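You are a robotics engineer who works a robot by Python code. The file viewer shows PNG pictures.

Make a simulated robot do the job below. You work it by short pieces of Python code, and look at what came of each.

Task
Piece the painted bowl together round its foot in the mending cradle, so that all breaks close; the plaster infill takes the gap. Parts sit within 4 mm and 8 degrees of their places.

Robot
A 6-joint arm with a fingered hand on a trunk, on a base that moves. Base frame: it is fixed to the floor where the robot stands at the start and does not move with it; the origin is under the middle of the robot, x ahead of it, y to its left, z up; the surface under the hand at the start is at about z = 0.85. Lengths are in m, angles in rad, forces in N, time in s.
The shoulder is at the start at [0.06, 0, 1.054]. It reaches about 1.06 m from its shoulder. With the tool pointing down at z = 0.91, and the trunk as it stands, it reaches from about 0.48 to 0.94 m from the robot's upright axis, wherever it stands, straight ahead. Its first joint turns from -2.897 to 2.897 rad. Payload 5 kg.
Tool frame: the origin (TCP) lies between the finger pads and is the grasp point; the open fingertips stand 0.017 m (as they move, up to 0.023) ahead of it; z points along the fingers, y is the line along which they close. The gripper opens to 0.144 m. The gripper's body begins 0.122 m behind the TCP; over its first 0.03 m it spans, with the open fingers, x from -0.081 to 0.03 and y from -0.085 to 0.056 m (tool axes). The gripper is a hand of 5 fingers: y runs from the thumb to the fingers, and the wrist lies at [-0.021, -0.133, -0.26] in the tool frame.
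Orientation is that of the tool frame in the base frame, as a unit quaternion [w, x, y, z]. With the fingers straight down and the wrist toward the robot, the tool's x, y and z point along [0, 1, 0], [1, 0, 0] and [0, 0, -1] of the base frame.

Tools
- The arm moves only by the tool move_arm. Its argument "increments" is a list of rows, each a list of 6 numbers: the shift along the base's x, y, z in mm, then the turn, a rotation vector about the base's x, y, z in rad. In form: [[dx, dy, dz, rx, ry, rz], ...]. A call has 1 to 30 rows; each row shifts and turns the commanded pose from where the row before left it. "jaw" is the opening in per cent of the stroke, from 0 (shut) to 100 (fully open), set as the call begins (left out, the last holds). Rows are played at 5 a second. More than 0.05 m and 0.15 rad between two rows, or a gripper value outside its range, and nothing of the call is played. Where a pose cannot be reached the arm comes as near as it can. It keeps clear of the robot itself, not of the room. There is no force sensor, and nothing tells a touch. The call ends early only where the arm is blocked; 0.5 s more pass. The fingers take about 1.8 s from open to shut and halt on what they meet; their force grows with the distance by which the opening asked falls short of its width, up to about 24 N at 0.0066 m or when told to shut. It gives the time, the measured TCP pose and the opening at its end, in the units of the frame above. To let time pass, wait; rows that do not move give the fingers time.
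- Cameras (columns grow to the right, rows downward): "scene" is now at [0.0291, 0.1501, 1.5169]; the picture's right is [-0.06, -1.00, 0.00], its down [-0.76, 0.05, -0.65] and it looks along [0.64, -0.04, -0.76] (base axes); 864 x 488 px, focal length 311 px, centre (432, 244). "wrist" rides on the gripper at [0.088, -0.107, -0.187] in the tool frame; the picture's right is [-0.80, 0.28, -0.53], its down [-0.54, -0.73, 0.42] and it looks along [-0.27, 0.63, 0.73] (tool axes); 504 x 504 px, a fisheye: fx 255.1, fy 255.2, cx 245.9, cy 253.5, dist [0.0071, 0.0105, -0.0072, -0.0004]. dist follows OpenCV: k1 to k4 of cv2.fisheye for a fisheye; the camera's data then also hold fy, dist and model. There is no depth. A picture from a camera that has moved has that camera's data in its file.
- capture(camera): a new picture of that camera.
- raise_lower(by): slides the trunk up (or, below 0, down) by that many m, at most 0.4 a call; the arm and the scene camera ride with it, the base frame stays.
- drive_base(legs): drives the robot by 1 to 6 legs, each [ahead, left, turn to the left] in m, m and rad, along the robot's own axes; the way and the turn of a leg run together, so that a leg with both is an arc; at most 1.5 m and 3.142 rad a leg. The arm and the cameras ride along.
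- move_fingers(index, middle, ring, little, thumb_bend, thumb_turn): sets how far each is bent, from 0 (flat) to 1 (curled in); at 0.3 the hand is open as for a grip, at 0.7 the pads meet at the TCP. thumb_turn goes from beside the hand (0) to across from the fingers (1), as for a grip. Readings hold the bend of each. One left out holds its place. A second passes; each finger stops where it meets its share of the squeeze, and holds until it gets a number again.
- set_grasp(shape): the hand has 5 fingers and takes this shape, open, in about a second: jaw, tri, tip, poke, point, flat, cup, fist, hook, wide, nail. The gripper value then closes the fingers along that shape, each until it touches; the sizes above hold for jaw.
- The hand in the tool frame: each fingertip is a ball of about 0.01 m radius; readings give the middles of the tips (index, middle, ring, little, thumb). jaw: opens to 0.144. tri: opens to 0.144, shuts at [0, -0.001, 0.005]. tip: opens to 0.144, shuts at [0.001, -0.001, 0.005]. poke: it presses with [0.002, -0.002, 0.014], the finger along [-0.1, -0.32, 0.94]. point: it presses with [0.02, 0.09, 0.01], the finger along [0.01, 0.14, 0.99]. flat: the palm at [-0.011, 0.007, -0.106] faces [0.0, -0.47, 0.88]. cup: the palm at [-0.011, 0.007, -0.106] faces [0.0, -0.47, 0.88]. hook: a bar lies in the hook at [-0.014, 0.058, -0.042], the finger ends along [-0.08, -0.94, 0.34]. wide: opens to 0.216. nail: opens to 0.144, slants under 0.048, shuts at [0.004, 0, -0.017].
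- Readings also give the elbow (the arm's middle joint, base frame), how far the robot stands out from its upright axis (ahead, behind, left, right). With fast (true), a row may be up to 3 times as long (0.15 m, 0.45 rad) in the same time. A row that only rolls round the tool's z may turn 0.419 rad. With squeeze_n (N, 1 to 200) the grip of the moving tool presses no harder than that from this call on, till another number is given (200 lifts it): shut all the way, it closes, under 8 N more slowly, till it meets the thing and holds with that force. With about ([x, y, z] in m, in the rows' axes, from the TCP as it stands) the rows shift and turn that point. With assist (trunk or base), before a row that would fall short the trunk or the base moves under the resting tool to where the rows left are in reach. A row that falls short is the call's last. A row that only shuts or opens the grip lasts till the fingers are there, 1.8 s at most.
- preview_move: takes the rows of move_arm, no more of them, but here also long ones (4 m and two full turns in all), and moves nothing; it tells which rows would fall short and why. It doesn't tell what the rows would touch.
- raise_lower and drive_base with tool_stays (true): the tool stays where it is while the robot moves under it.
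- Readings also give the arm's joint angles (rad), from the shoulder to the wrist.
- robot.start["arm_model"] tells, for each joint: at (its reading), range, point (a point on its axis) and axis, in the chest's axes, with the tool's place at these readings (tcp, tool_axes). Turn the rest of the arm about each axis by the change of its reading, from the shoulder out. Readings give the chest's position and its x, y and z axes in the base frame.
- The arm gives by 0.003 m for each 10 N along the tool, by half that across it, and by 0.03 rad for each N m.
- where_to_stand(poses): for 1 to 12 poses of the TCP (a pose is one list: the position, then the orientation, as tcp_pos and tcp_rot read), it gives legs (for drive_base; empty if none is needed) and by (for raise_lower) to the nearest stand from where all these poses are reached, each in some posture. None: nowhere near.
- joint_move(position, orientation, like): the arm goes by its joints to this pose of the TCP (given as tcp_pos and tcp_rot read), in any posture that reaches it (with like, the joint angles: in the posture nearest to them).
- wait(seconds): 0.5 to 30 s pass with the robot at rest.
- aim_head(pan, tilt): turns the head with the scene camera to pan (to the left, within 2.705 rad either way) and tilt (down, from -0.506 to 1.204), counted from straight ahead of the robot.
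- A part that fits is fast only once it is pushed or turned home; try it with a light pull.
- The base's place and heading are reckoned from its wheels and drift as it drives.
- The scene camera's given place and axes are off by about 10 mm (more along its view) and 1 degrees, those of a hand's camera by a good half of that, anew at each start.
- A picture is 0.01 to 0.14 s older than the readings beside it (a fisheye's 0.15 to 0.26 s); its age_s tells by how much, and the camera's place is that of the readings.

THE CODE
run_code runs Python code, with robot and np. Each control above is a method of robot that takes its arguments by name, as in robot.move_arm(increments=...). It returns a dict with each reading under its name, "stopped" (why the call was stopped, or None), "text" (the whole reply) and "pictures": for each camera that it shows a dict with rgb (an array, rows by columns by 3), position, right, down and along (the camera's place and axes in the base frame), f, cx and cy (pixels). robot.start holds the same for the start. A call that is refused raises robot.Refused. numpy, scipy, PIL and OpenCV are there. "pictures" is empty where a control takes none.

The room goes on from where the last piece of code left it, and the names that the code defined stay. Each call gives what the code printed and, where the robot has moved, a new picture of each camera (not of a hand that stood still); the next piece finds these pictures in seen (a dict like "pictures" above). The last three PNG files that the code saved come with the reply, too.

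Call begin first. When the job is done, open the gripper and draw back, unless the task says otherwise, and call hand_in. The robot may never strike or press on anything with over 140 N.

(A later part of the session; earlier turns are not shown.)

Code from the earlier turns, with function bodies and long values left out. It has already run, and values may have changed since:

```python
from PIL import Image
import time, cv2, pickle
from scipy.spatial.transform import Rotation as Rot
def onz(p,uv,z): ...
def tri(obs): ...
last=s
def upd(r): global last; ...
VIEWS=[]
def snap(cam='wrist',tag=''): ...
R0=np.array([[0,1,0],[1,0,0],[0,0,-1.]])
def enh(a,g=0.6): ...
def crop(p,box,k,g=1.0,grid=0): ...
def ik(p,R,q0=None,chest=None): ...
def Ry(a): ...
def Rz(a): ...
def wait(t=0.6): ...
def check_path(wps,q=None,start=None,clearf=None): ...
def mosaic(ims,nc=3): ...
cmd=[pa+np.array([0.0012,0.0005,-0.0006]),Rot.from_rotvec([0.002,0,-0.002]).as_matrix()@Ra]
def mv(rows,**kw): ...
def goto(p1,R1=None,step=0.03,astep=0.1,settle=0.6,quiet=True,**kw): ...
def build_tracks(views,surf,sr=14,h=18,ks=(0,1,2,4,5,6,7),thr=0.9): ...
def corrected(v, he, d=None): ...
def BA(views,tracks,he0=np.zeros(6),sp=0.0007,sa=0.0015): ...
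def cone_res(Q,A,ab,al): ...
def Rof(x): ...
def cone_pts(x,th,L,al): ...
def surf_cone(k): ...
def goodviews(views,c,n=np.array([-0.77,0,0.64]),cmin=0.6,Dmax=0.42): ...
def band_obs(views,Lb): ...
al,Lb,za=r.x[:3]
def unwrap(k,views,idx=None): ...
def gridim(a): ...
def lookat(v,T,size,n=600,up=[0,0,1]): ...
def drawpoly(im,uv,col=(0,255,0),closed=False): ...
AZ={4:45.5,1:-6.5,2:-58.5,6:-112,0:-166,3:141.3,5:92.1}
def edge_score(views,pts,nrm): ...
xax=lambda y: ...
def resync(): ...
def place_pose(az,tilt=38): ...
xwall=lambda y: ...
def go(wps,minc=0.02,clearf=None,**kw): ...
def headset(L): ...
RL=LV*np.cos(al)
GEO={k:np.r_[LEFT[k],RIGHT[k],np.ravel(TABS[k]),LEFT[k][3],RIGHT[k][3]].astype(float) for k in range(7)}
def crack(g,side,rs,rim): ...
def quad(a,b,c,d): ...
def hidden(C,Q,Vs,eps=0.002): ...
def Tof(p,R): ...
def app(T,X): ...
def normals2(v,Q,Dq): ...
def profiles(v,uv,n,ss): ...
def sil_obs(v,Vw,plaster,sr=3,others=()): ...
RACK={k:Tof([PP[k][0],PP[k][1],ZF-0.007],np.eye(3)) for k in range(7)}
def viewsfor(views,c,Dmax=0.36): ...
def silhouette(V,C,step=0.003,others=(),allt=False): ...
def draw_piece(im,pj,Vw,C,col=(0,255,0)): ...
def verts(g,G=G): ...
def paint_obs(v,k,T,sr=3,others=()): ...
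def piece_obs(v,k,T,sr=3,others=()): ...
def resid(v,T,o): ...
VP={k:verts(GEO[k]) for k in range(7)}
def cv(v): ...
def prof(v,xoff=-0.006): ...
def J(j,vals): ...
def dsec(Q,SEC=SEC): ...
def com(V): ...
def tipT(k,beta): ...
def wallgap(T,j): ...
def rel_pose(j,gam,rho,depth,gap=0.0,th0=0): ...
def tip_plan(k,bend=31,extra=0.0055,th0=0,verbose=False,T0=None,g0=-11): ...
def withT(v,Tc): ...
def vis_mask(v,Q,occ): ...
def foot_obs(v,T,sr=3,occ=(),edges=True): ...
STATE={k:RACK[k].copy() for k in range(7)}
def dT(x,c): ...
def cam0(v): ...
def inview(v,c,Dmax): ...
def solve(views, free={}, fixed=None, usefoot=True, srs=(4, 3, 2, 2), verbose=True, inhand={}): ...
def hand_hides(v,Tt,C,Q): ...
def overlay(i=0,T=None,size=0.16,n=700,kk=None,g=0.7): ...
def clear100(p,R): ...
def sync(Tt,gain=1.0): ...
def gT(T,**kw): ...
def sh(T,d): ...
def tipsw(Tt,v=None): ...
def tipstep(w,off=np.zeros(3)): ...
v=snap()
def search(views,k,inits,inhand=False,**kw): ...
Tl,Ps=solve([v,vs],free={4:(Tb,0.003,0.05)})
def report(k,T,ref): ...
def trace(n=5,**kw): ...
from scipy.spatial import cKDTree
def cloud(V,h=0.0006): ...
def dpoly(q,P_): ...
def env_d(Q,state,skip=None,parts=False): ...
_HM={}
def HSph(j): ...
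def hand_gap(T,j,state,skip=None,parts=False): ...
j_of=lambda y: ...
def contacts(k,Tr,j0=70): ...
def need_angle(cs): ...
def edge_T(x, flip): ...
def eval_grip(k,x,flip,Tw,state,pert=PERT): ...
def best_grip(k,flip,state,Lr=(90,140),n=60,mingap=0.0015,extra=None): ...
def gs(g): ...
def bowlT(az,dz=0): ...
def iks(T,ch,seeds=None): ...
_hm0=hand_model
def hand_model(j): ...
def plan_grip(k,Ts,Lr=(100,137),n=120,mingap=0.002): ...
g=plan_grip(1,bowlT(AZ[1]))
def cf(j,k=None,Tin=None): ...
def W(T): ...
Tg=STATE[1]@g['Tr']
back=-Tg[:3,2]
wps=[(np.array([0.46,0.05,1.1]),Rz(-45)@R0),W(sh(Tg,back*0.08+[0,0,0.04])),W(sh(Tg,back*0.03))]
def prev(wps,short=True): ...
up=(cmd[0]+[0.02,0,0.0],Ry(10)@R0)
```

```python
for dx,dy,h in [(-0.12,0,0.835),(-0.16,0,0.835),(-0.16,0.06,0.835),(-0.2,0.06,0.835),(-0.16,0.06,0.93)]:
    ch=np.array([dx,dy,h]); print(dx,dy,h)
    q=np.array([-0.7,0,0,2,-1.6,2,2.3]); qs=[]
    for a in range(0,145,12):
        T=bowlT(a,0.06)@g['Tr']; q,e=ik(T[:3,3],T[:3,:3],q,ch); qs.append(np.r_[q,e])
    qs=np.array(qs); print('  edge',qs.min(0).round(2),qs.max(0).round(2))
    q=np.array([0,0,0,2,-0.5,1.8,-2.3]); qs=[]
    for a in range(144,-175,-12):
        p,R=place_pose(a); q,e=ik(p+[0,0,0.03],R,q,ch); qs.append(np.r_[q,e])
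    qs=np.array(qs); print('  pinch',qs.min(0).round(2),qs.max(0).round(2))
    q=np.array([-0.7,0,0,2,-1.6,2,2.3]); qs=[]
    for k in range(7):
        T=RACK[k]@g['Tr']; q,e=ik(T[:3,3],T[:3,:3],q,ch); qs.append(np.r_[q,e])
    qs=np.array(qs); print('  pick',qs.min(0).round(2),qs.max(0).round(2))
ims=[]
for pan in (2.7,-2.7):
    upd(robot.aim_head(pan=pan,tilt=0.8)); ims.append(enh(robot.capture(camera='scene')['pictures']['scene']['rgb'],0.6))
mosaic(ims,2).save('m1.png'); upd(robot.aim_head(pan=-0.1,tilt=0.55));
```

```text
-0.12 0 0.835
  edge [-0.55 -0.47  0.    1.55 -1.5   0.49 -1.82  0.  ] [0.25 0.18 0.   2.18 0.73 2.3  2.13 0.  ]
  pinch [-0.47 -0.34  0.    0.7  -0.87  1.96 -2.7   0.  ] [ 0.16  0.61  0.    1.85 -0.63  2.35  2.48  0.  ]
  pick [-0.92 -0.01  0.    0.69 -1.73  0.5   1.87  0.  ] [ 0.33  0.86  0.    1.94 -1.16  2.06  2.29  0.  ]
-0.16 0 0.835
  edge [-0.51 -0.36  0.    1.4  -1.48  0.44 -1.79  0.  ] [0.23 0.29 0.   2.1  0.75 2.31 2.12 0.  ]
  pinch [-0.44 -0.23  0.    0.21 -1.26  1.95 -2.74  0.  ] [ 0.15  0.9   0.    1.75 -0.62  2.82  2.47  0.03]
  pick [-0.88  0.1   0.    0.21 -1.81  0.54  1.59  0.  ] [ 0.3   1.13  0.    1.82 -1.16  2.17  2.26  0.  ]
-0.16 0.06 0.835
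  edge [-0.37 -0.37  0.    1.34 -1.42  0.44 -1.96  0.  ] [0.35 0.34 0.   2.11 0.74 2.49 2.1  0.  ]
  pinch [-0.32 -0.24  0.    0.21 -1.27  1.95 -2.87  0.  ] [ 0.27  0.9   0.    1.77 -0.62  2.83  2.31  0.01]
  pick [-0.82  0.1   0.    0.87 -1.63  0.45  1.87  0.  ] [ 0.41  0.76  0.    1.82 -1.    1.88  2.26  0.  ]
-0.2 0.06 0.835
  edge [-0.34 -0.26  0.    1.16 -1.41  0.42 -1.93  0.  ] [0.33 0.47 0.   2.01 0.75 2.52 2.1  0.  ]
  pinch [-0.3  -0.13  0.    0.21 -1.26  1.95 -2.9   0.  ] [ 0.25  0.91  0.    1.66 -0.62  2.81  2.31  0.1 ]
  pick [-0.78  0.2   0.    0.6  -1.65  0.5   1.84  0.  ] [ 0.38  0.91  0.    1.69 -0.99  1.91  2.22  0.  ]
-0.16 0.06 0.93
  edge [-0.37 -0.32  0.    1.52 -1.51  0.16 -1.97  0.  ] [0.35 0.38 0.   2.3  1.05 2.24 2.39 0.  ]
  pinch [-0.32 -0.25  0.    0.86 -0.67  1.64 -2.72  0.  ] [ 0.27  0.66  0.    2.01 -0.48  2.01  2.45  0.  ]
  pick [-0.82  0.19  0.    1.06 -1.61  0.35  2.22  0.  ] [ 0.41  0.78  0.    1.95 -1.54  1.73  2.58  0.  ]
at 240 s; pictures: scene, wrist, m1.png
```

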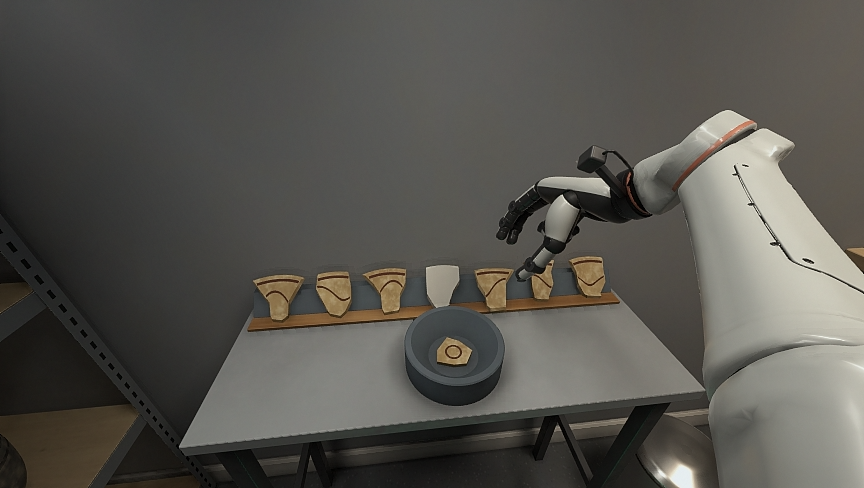

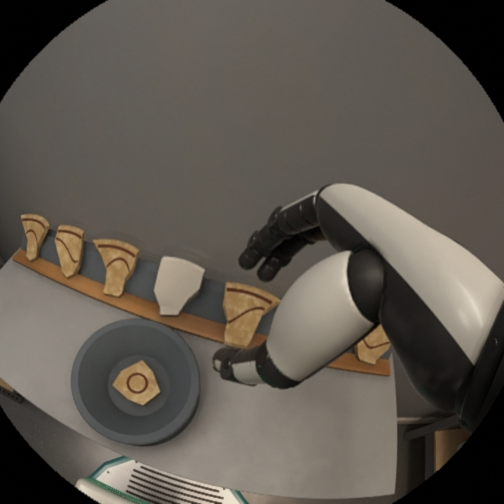

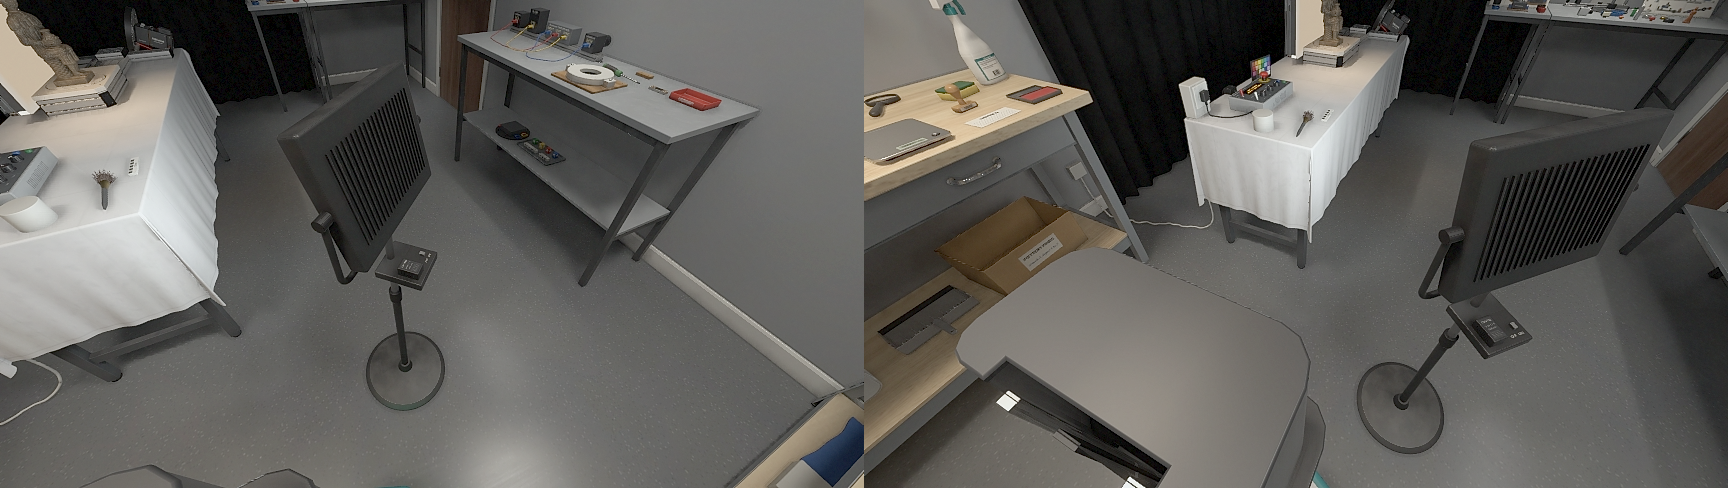

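```python
upd(robot.aim_head(pan=2.7,tilt=0.8)); vb=cv(snap('scene','back')); upd(robot.aim_head(pan=-2.7,tilt=0.8)); vb2=cv(snap('scene','back')); upd(robot.aim_head(pan=-0.1,tilt=0.55))
print(vb['position'],vb2['position'])
Q=onz(vb,[(405,331),(405,409),(367,368),(445,370)],0.02); print(Q,Q.mean(0))
print(onz(vb2,[(1400-864,407)],0.02))
for a,b in [((279,139),(1480-864,140)),((352,272),(1452-864,301)),((405,66),(1672-864,112)),((421,288),(1483-864,358))]: print(tri([(vb,a),(vb2,b)]))
print('cloth table leg',onz(vb,[(238,335),(118,378)],0))
```

```text
[-0.1341  0.1818  1.3273] [-0.1272  0.1146  1.3267]
[[-0.8216  0.3808  0.02  ]
 [-0.5152  0.2572  0.02  ]
 [-0.7312  0.1721  0.02  ]
 [-0.5834  0.4655  0.02  ]] [-0.6628  0.3189  0.02  ]
[[-0.6523  0.3227  0.02  ]]
(array([-0.545 ,  0.1667,  1.1406]), [2.41715229122038, 2.4499460347084248])
(array([-0.416 ,  0.1999,  0.9965]), [2.312065685569803, 2.486432317212419])
(array([-0.884 ,  0.4697,  1.0999]), [2.774024552896349, 4.1995875751522425])
(array([-0.5963,  0.3751,  0.6331]), [1.1203978105889087, 1.3889905698423477])
cloth table leg [[-1.1407 -0.3191  0.    ]
 [-1.1416 -0.7765  0.    ]]
at 250 s; pictures: scene, wrist
```

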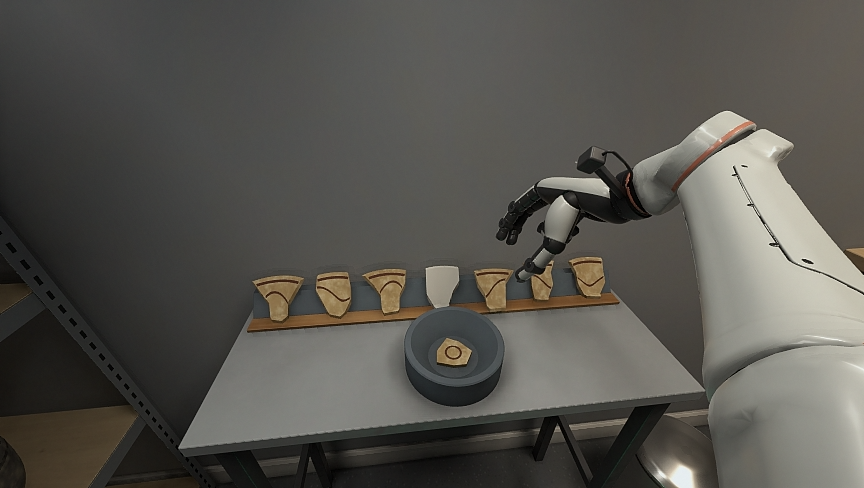

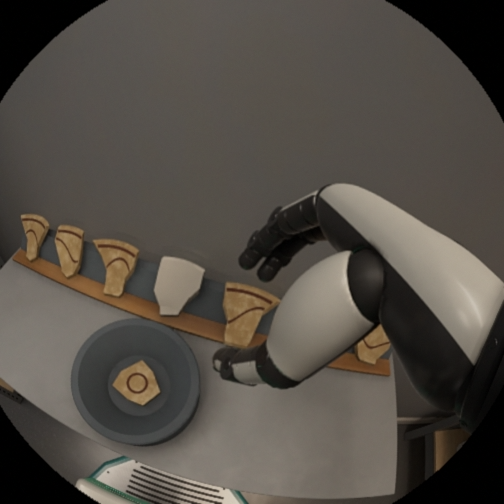

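```python
r=upd(robot.drive_base(legs=[[-0.15,0,0]])); print(r['text'])
r=upd(robot.raise_lower(by=0.04)); wait(1.0); resync(); upd(robot.aim_head(pan=-0.08,tilt=0.5))
print(prev([(np.array([0.45,-0.02,1.08]),R0)]))
go([(np.array([0.45,-0.02,1.08]),R0)],clearf=cf(60),quiet=False)
v=snap(); Tl,_=solve([v],srs=(6,4,3,2)); print((Tl[0][:3,3]-v['tp'])*1000,Rot.from_matrix(Tl[0][:3,:3]@v['tR'].T).as_rotvec()*1000)
Image.fromarray(overlay(0,np.array([0.55,0.1,0.9]),0.35,900)).save('m1.png')
```

```text
time: 251.9
tcp_pos: [0.3273, -0.0409, 1.0438]
tcp_rot: [-0.114, 0.697, 0.678, 0.204]
gripper_width: 0.0792
shape: tri
bend: [0.47, 0.47, 0.95, 0.96, 0.5, 1.0]
fingertips: [[0.0131, 0.0508, 0.0048], [-0.0125, 0.0514, 0.006], [-0.0357, -0.0099, -0.0788], [-0.0523, -0.0122, -0.0877], [-0.0002, -0.0521, 0.0041]]
joint angles: [0.593, -0.414, 0.0, 1.892, 0.354, 1.443, -0.929]
elbow: [-0.1753, 0.0599, 1.1747]
trunk travel left (down, up): [-0.245, 0.345]
robot x, y, heading: [-0.15, 0.0027, -0.0]
stands out: [0.565, 0.319, 0.319, 0.319]
chest position: [-0.1475, 0.0009, 0.8362]
chest axes: [[1.0, 0.001, -0.0006], [-0.001, 1.0, -0.0002], [0.0006, 0.0002, 1.0]]
head pan, tilt: [-0.101, 0.548]
every row is in reach
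err mm [-0.7  0.7 -0.9] mrad [-0. -3. -3.]
obs [(0, 3, 68, 0.2), (0, 4, 95, 0.4), (0, -1, 86, 0.2)]
cam corr [[0.1, -0.6, -0.5, -1.2, 0.7, -2.8]]
[ 0.6804 -0.8652 -0.4058] [-0.9809  2.0245 -3.3833]
at 257 s; pictures: scene, wrist, m1.png
```

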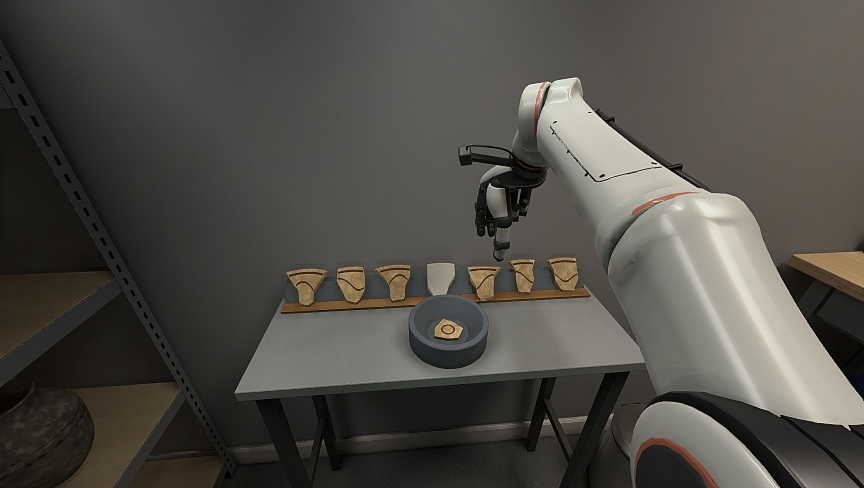

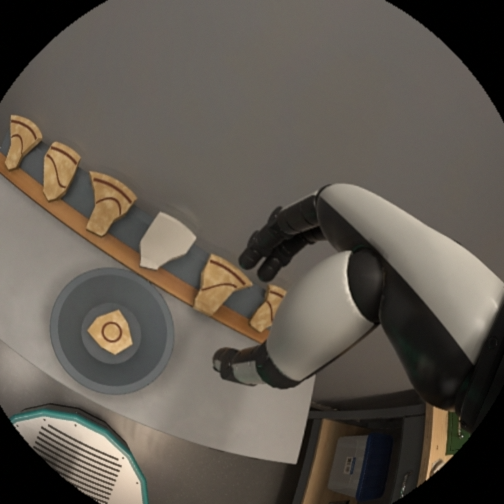

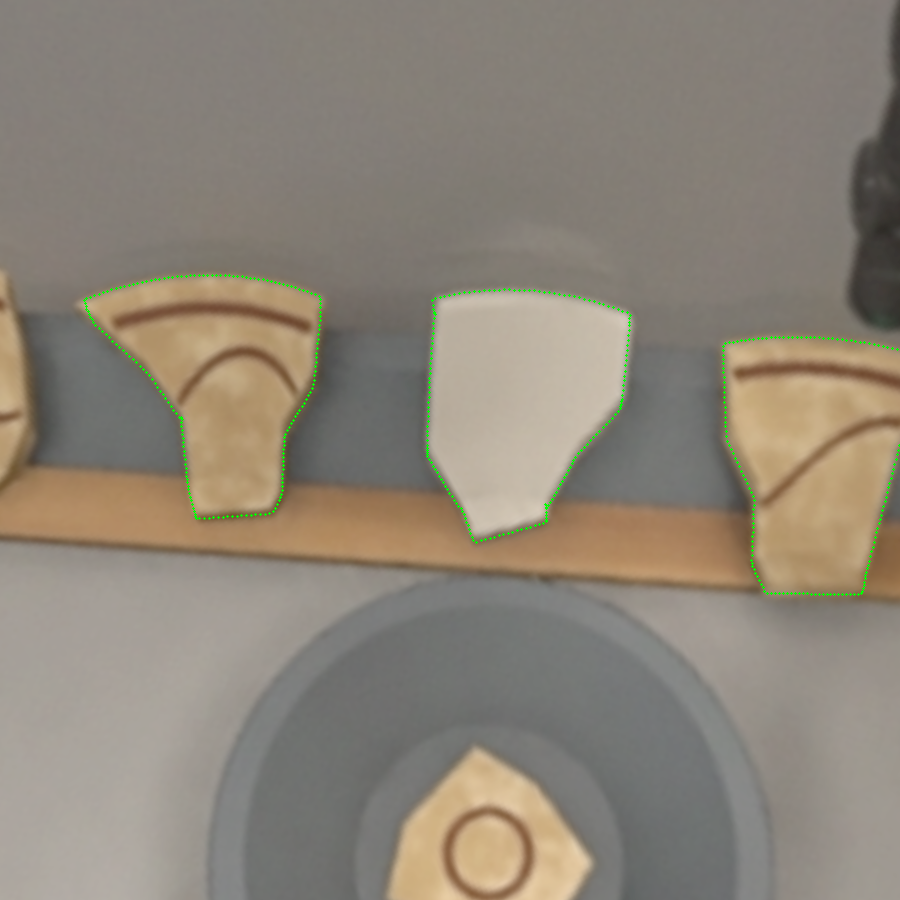

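```python
for k in range(7):
    GEO[k][12]=GEO[k][3]+(GEO[k][3]-GEO[k][2])*0.33; GEO[k][13]=GEO[k][7]+(GEO[k][7]-GEO[k][6])*0.33
VP={k:verts(GEO[k]) for k in range(7)}; CL={k:cloud(VP[k]) for k in range(7)}; KD={k:cKDTree(CL[k]) for k in range(7)}
def go(wps,minc=0.02,clearf=None,**kw):
    wps=[(np.array(p,float),R) for p,R in wps]
    c=check_path(wps,start=(cmd[0],cmd[1]),clearf=clearf)
    if c['clear']<minc or c['ikerr']>1e-3 or c['jump']>0.6: raise Exception('path bad '+str(c))
    t=prev(wps)
    if not t.startswith('every row is in reach'): raise Exception(t)
    st_={k:kw[k] for k in ('step','astep') if k in kw}
    for w in wps[:-1]: goto(*w,settle=0,**st_)
    return goto(*wps[-1],**kw)
g=eval_grip(1,g['x']+[-1,0,0,0,0,0],1,STATE[1],STATE); print(gs(g))
Tg=STATE[1]@g['Tr']; back=-Tg[:3,2]
wps=[(np.array([0.46,0.15,1.1]),Rz(-45)@R0),W(sh(Tg,back*0.08+[0,0,0.04])),W(sh(Tg,back*0.03))]
go(wps,minc=0.012,clearf=cf(g['jo'],1))
v=snap(); Tl,Ps=solve([v]); sync(Tl[0])
gT(sh(Tg,back*0.014),step=0.008); v=snap(); Tl,Ps=solve([v],free={1:(STATE[1],0.001,0.01)}); sync(Tl[0])
print(last['fingertips'],hand_model(g['jo'])['mid'],hand_model(g['jo'])['th'])
cm=np.array([0.069,0,0.038])
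def look(k,size=0.17,extra=()):
    vs=snap('scene'); c=app(solve.Tw[0][k],cm); im,pj=lookat(cv(vs),c,size*1.3,700); im=enh(im,0.7); draw_piece(im,pj,app(solve.Tw[0][k],VP[k]),cv(vs)['position'])
    mosaic([overlay(0,c,size),im,*extra],2).save('m1.png')
look(1)
```

```text
flip 1 x [133.7   5.   -7.9   7.2   1.3   3.6] ang 12/12 gap 2.0 jc 50 dy -0.7
obs [(0, 0, 98, 0.5), (0, 1, 101, 0.4), (0, 2, 34, 0.4), (0, 3, 51, 0.4)]
cam corr [[0.1, -1.7, -0.0, 1.4, 0.1, -1.4]]
sync [-1.1 -2.  -0.8] [ 1.  0. -4.]
obs [(0, 0, 96, 0.4), (0, 2, 19, 0.3), (0, 3, 52, 0.4), (0, 1, 96, 0.3)]
cam corr [[-0.5, -2.1, -0.7, 1.0, 0.4, -2.3]]
piece 1 shift mm [ 0.1  0.2 -0.2] turn deg [ 0.1 -0.4  0.1] sd [0.3 0.3 0.5 0.4 0.4 0.3]
sync [ 0.4 -0.6 -1.1] [ 1.  0. -4.]
[[0.0131, 0.0508, 0.0048], [-0.0125, 0.0514, 0.006], [-0.0357, -0.0099, -0.0788], [-0.0523, -0.0122, -0.0877], [0.0008, -0.0519, 0.0045]] [-0.0125  0.0512  0.0057] [ 0.    -0.052  0.004]
at 266 s; pictures: scene, wrist, m1.png
```

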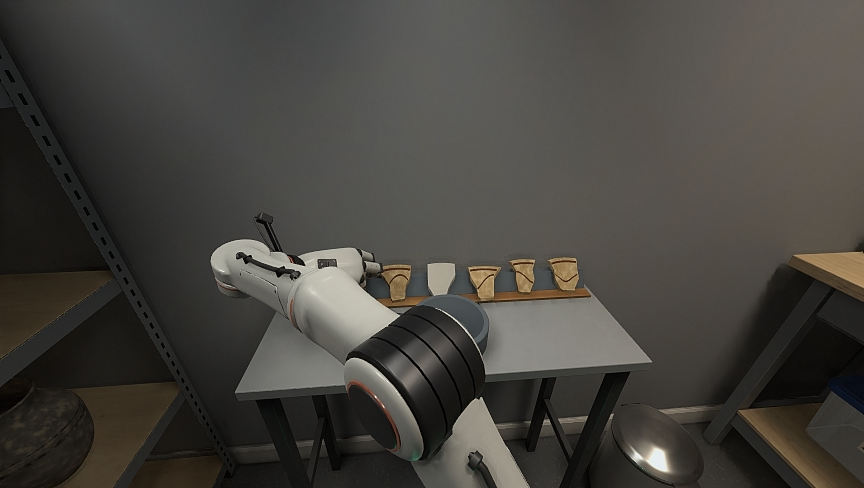

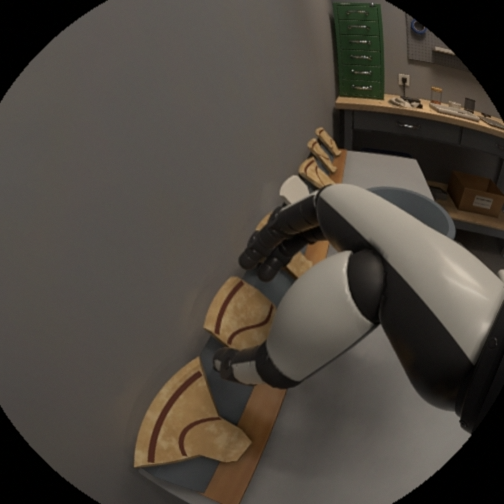

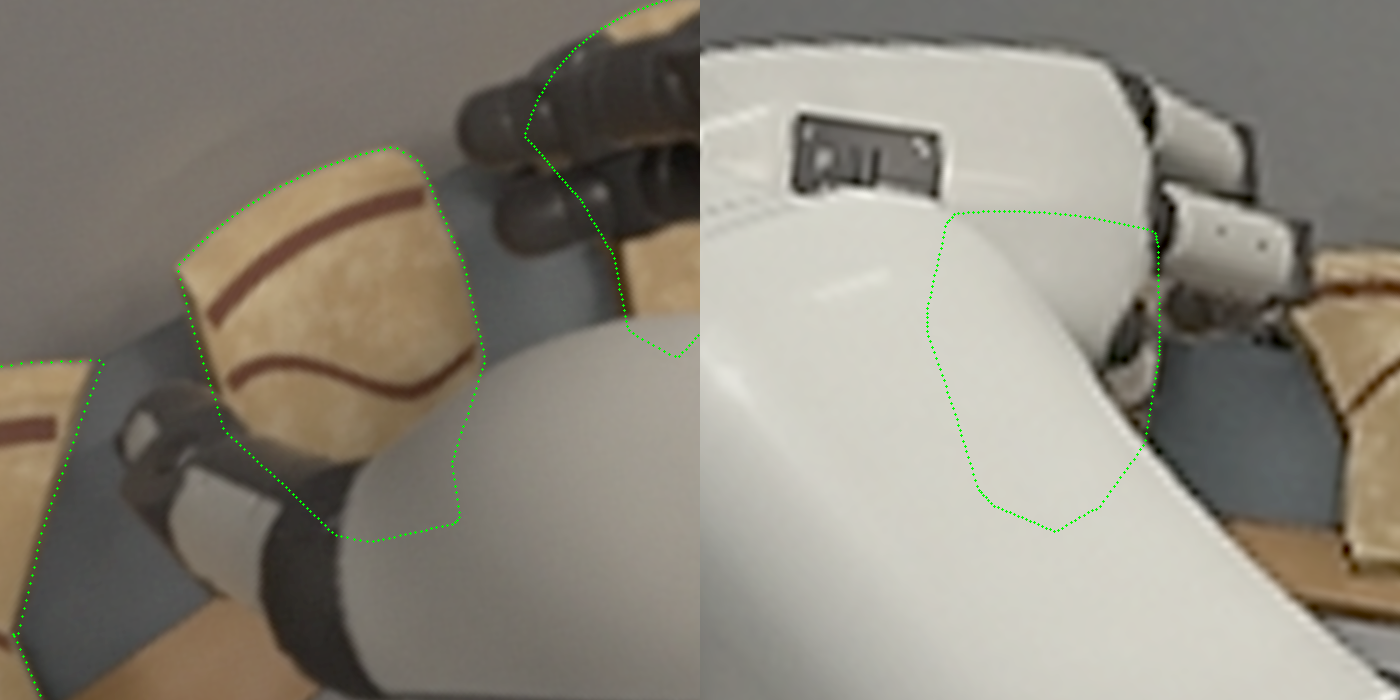

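```python
gT(sh(Tg,back*0.004),step=0.005); v=snap(); Tl,Ps=solve([v],verbose=False); sync(Tl[0])
gT(Tg,step=0.003); v=snap(); Tl,Ps=solve([v],free={1:(STATE[1],0.001,0.01)}); sync(Tl[0])
mv([[0]*6],jaw=0,squeeze_n=10); wait(1.0)
print(last['fingertips'],last['gripper_width'],[round(c[2],4) for c in g['cs']])
v=snap(); Tl,Ps=solve([v],free={1:(STATE[1],0.003,0.06)},srs=(5,3,2)); sync(Tl[0])
look(1)
```

```text
sync [ 1.4 -0.5  1.2] [0. 1. 6.]
obs [(0, 0, 100, 0.4), (0, 2, 21, 0.5), (0, 3, 54, 0.3), (0, 1, 79, 0.4)]
cam corr [[0.6, -2.6, -1.2, 1.5, -0.2, -3.1]]
piece 1 shift mm [-0.1  0.2 -0.1] turn deg [ 0.3 -0.3 -0. ] sd [0.3 0.3 0.5 0.4 0.5 0.3]
sync [-0.   0.5 -1. ] [-1. -7. -3.]
[[0.0121, 0.0315, 0.0048], [-0.0125, 0.0406, 0.0056], [-0.0365, -0.009, -0.0907], [-0.0515, -0.0079, -0.0982], [0.0015, -0.0388, 0.0041]] 0.0562 [np.float64(0.0454), np.float64(0.0461), np.float64(0.0468)]
obs [(0, 0, 95, 0.4), (0, 2, 35, 0.5), (0, 3, 55, 0.4), (0, 1, 51, 0.4)]
cam corr [[0.3, -2.7, -0.8, 1.2, -0.7, -2.0]]
piece 1 shift mm [-3.3  1.1 -3.7] turn deg [ 2.2 -0.4 -0.6] sd [0.7 0.9 1.4 1.5 2.4 0.8]
sync [-1.8  0.8  2.5] [ 0.  0. -1.]
at 271 s; pictures: scene, wrist, m1.png
```

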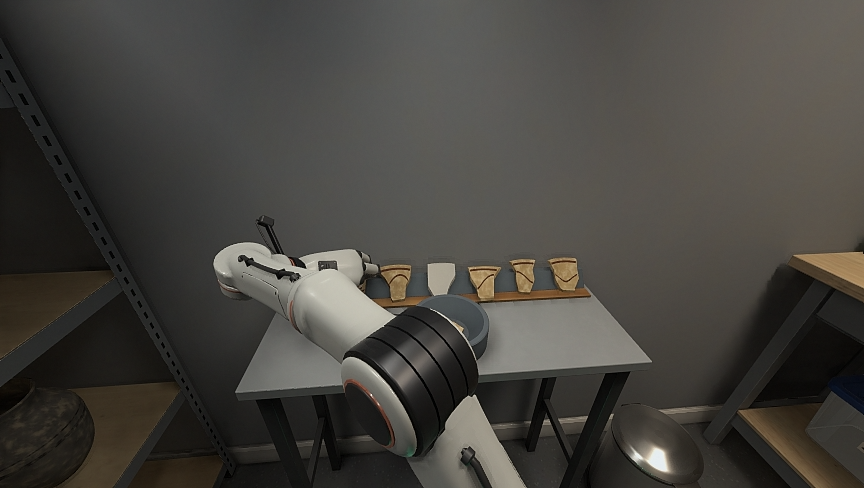

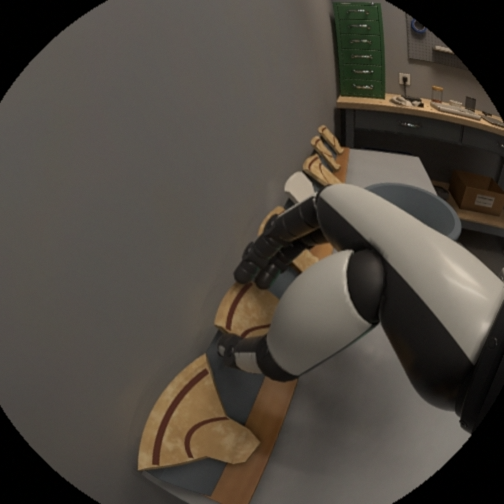

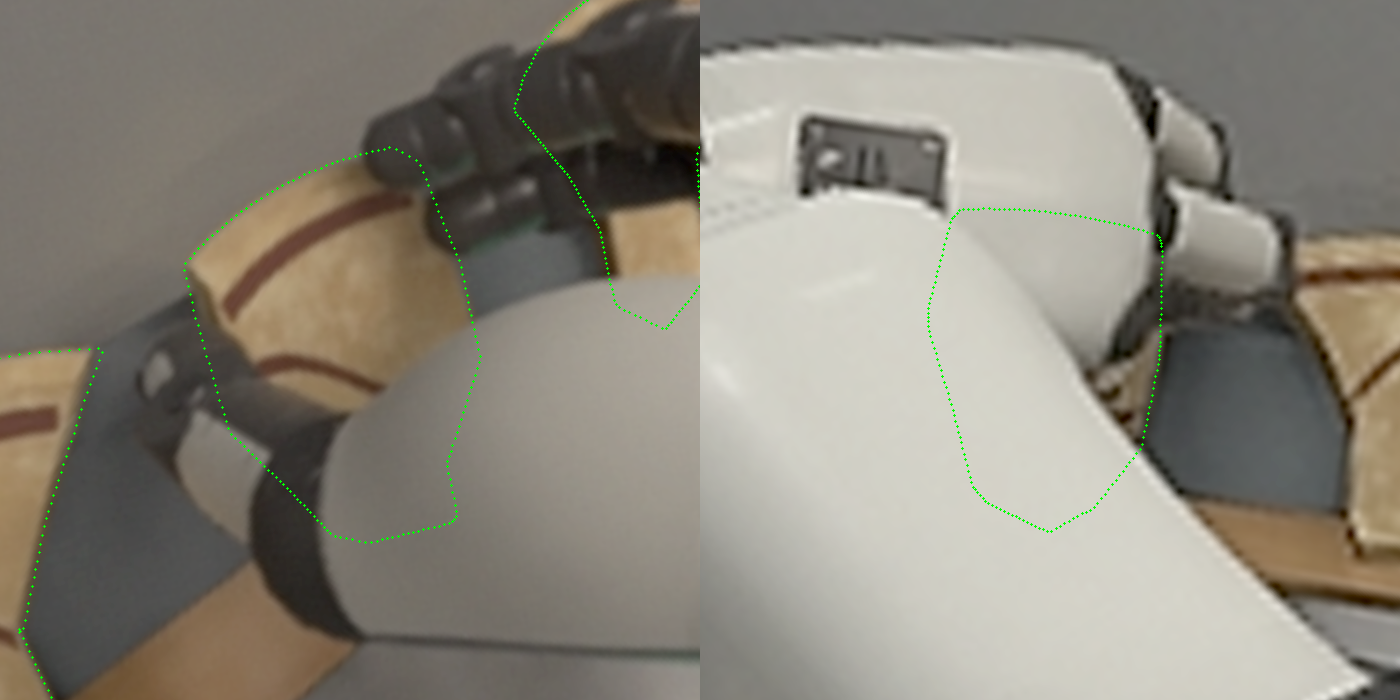

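```python
def tipinfo(k,Tt,Tp,tips):
    for nm,i in (('idx',0),('mid',1),('th',4)):
        c=app(np.linalg.inv(Tp)@Tt,np.array(tips[i])); d,ix=KD[k].query(c); p=CL[k][ix]
        print(nm,'dist %.1f'%(d*1000),'at r %.1f az %.1f z %.1f'%(np.hypot(*p[:2])*1000,np.degrees(np.arctan2(p[1],p[0])),p[2]*1000),'n(tool)',((Tp[:3,:3].T@Tt[:3,:3]).T@(p-c)/d).round(2),'h over inner %.1f'%(1000*((c[2]-0.005)*np.cos(al)-(np.hypot(*c[:2])-RL[0])*np.sin(al))))
tipinfo(1,Tl[0],Ps[1],last['fingertips']); print(); tipinfo(1,Tl[0],STATE[1],last['fingertips']); report(1,Ps[1],RACK[1])
print('planned'); tipinfo(1,Tg,STATE[1],[[0.0123,0.0454,0.0057],[-0.0125,0.0461,0.0057],0,0,[0,-0.0468,0.004]])
w=solve.cams[0]; im,pj=lookat(w,Tl[0][:3,3],0.13,900); im=enh(im,0.55); D=np.linalg.norm(Tl[0][:3,3]-w['position'])
for t in [last['fingertips'][i] for i in (0,1,4)]:
    X=app(Tl[0],np.array(t)); cv2.circle(im,tuple(pj(X)[0].round().astype(int)),int(0.01/0.13*900*D/np.linalg.norm(X-w['position'])),(255,0,0),1)
im2=enh(lookat(cv(VIEWS[-3]),Tl[0][:3,3],0.13,900)[0],0.55)
mosaic([im,im2],2).save('m1.png')
```

```text
idx dist 5.5 at r 94.2 az -14.7 z 69.6 n(tool) [-0.71 -0.2   0.68] h over inner 2.9
mid dist 5.1 at r 83.6 az -23.2 z 56.6 n(tool) [ 0.03 -0.89  0.46] h over inner 0.8
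th dist 4.9 at r 85.1 az 26.8 z 58.4 n(tool) [-0.25  0.96  0.12] h over inner -1.4

idx dist 2.8 at r 93.1 az -15.9 z 68.8 n(tool) [0.01 0.23 0.97] h over inner 2.9
mid dist 3.6 at r 80.1 az -25.1 z 52.1 n(tool) [-0.04 -0.89  0.46] h over inner 0.5
th dist 5.0 at r 83.4 az 27.6 z 56.3 n(tool) [-0.11  0.96  0.26] h over inner -0.6
k 1 heel shift [-3.   2.8 -3.8] turn deg [ 2.2 -0.4 -0.6] rim [0.6    0.3104 0.9276] minz 0.8573
planned
idx dist 10.0 at r 93.8 az -18.7 z 69.6 n(tool) [-0.07 -0.98 -0.18] h over inner -4.7
mid dist 10.0 at r 80.1 az -25.1 z 52.1 n(tool) [-0.02 -1.   -0.08] h over inner -4.5
th dist 11.1 at r 81.4 az 28.5 z 53.8 n(tool) [-0.21  0.98 -0.06] h over inner -5.1
at 271 s; pictures: m1.png
```

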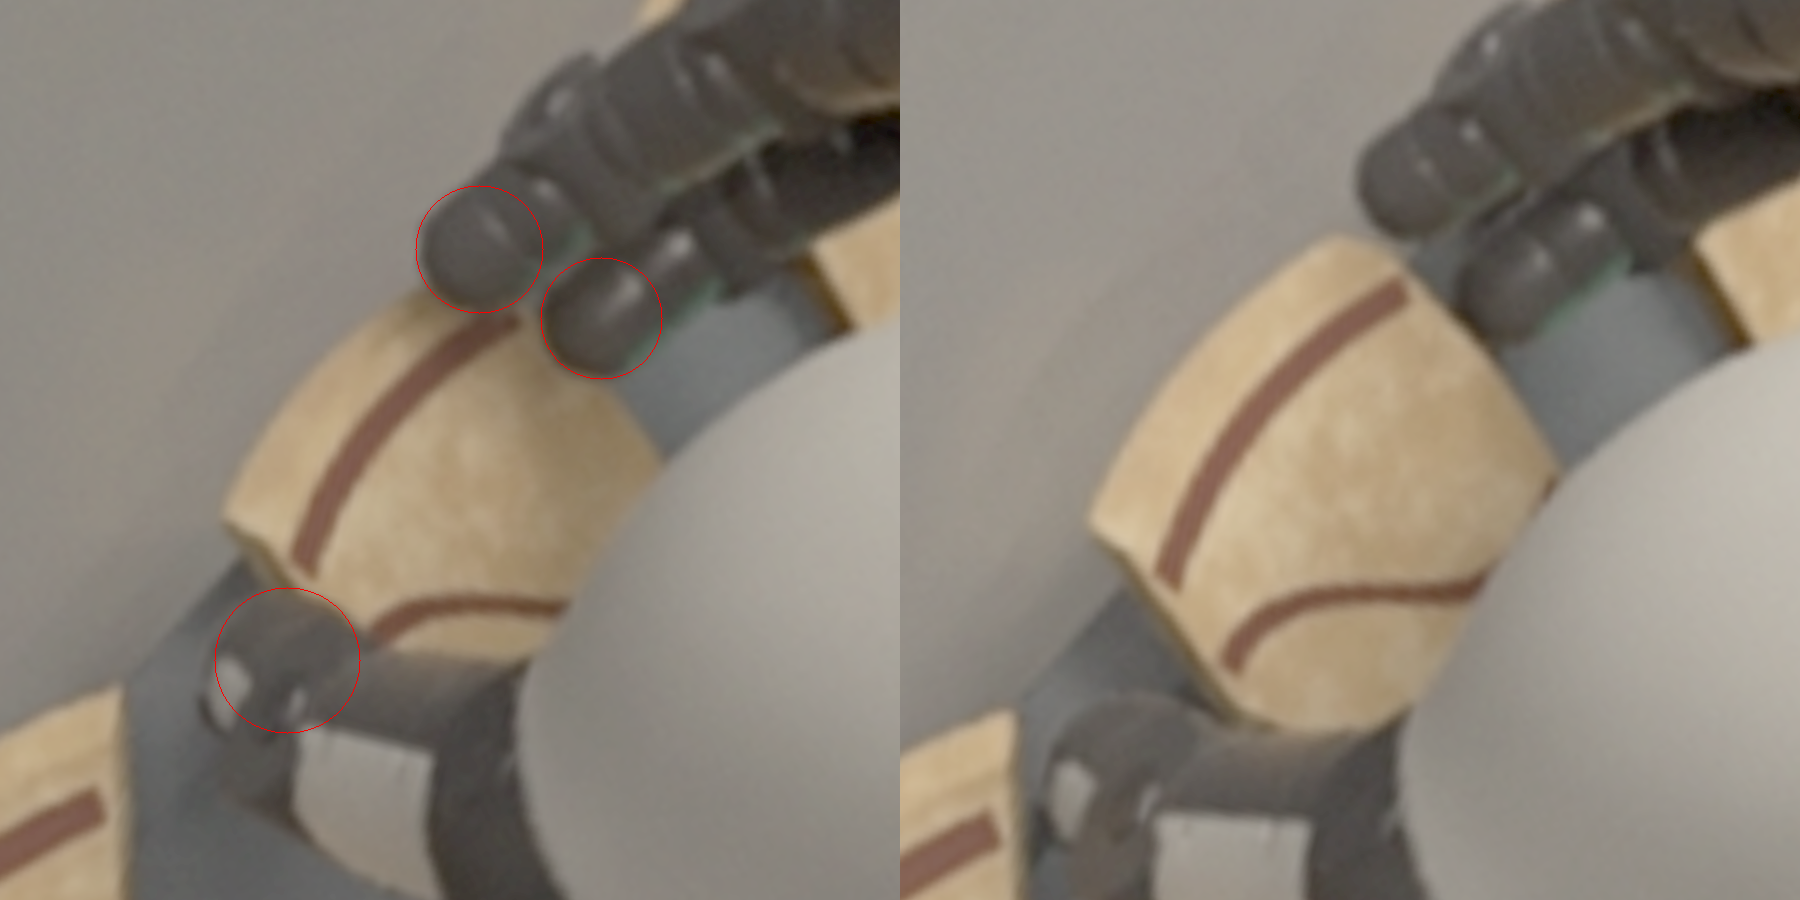

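```python
ims=[]
Tin=np.linalg.inv(Tl[0])@Ps[1]
for d in (0.004,0.005):
    goto(cmd[0]+(back*0.7+[0,0,0.4])*d,step=0.002,settle=0.7); print(last['fingertips'][:2],last['fingertips'][4])
    v=snap(); Tl,Ps=solve([v],inhand={1:(Tin,0.003,0.06)},srs=(5,3,2)); sync(Tl[0]); Tin=Ps[1]
    report(1,solve.Tw[0][1],RACK[1]); tipinfo(1,Tl[0],solve.Tw[0][1],last['fingertips'])
    ims.append(overlay(0,Tl[0][:3,3],0.15,800))
mosaic(ims,2).save('m1.png')
```

```text
[[0.0114, 0.0298, 0.0049], [-0.0131, 0.0408, 0.0069]] [0.0009, -0.0379, 0.0034]
obs [(0, 0, 95, 0.4), (0, 2, 36, 0.6), (0, 3, 55, 0.3), (0, 1, 48, 0.4)]
cam corr [[-0.5, -2.3, -1.0, 1.5, -0.3, -3.1]]
piece 1 shift mm [0.1 1.3 0.3] turn deg [ 2.  -0.3  0.3] sd [0.8 0.8 1.4 1.8 2.2 0.6]
sync [ 1.4 -0.7 -2.7] [-1.  0.  0.]
k 1 heel shift [-3.7  1.4 -2.7] turn deg [3.8 0.3 0.5] rim [0.6002 0.3081 0.928 ] minz 0.8579
idx dist 5.9 at r 93.8 az -13.0 z 69.6 n(tool) [-0.44 -0.06  0.89] h over inner 4.9
mid dist 4.1 at r 83.3 az -23.4 z 56.2 n(tool) [ 0.02 -0.76  0.65] h over inner 1.7
th dist 5.5 at r 84.4 az 27.2 z 57.5 n(tool) [-0.28  0.95  0.11] h over inner -1.8
[[0.0114, 0.0298, 0.0049], [-0.0119, 0.041, 0.007]] [0.0013, -0.0373, 0.0037]
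obs [(0, 0, 101, 0.4), (0, 2, 33, 0.5), (0, 3, 58, 0.5), (0, 1, 47, 0.3)]
cam corr [[-0.3, -2.2, -0.9, 0.9, -0.1, -1.7]]
piece 1 shift mm [-0.4 -0.7  1.6] turn deg [3.8 0.3 1.2] sd [0.7 0.7 1.4 1.8 2.  0.7]
sync [0.5 0.1 0.5] [-0. -2. -0.]
k 1 heel shift [-5.   3.7  1. ] turn deg [7.3 0.4 2.3] rim [0.5992 0.308  0.9313] minz 0.8603
idx dist 9.3 at r 93.8 az -12.4 z 69.6 n(tool) [-0.36 -0.11  0.93] h over inner 8.2
mid dist 7.3 at r 84.9 az -22.6 z 58.2 n(tool) [ 0.07 -0.46  0.88] h over inner 5.6
th dist 5.6 at r 84.9 az 26.9 z 57.2 n(tool) [-0.27  0.96  0.05] h over inner -3.1
at 274 s; pictures: scene, wrist, m1.png
```

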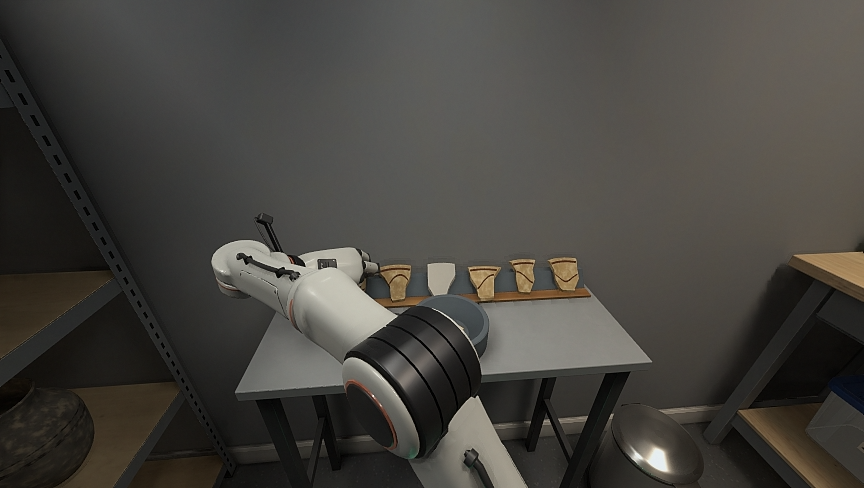

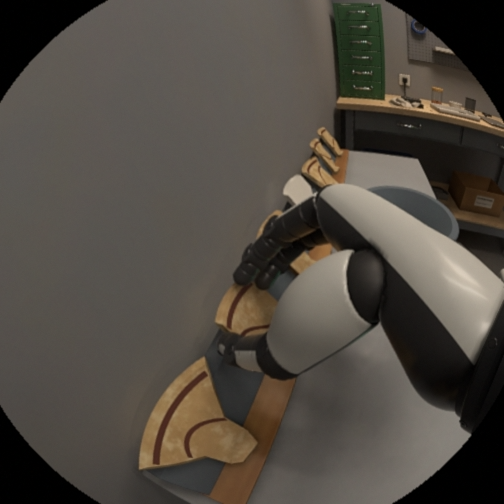

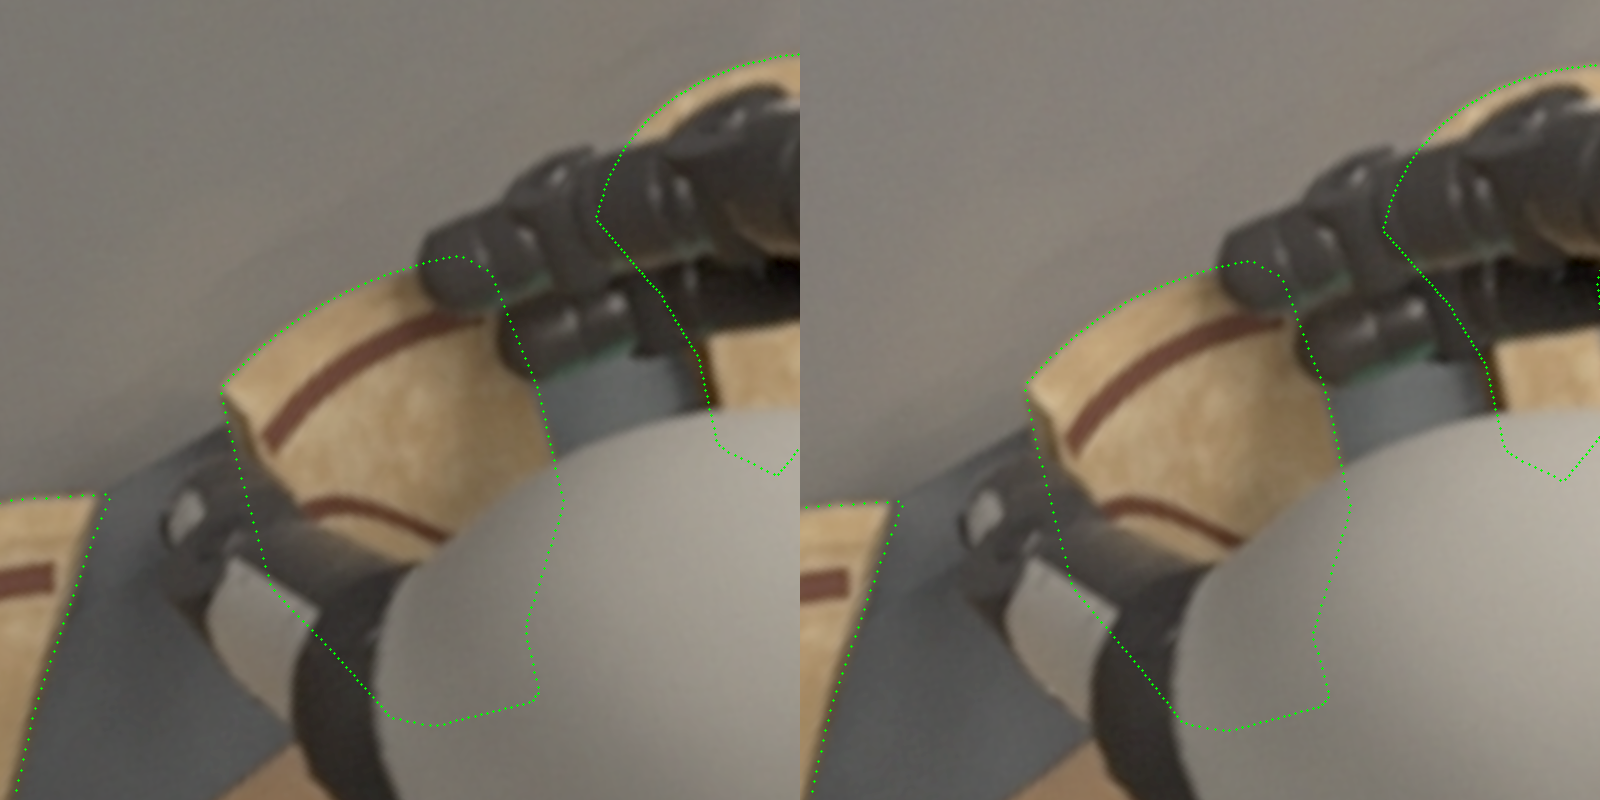

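```python
va=v
goto(cmd[0]+np.array([-0.004,0,0.008]),step=0.002,settle=0.7); print(last['fingertips'][:2],last['fingertips'][4],last['gripper_width'])
v=snap()
mosaic([crop(u,(170,220,330,420),5,0.55) for u in (va,v)],2).save('m1.png')
```

```text
[[0.0114, 0.0298, 0.0049], [-0.0128, 0.0411, 0.0062]] [0.0022, -0.0377, 0.0047] 0.052
at 276 s; pictures: scene, wrist, m1.png
```

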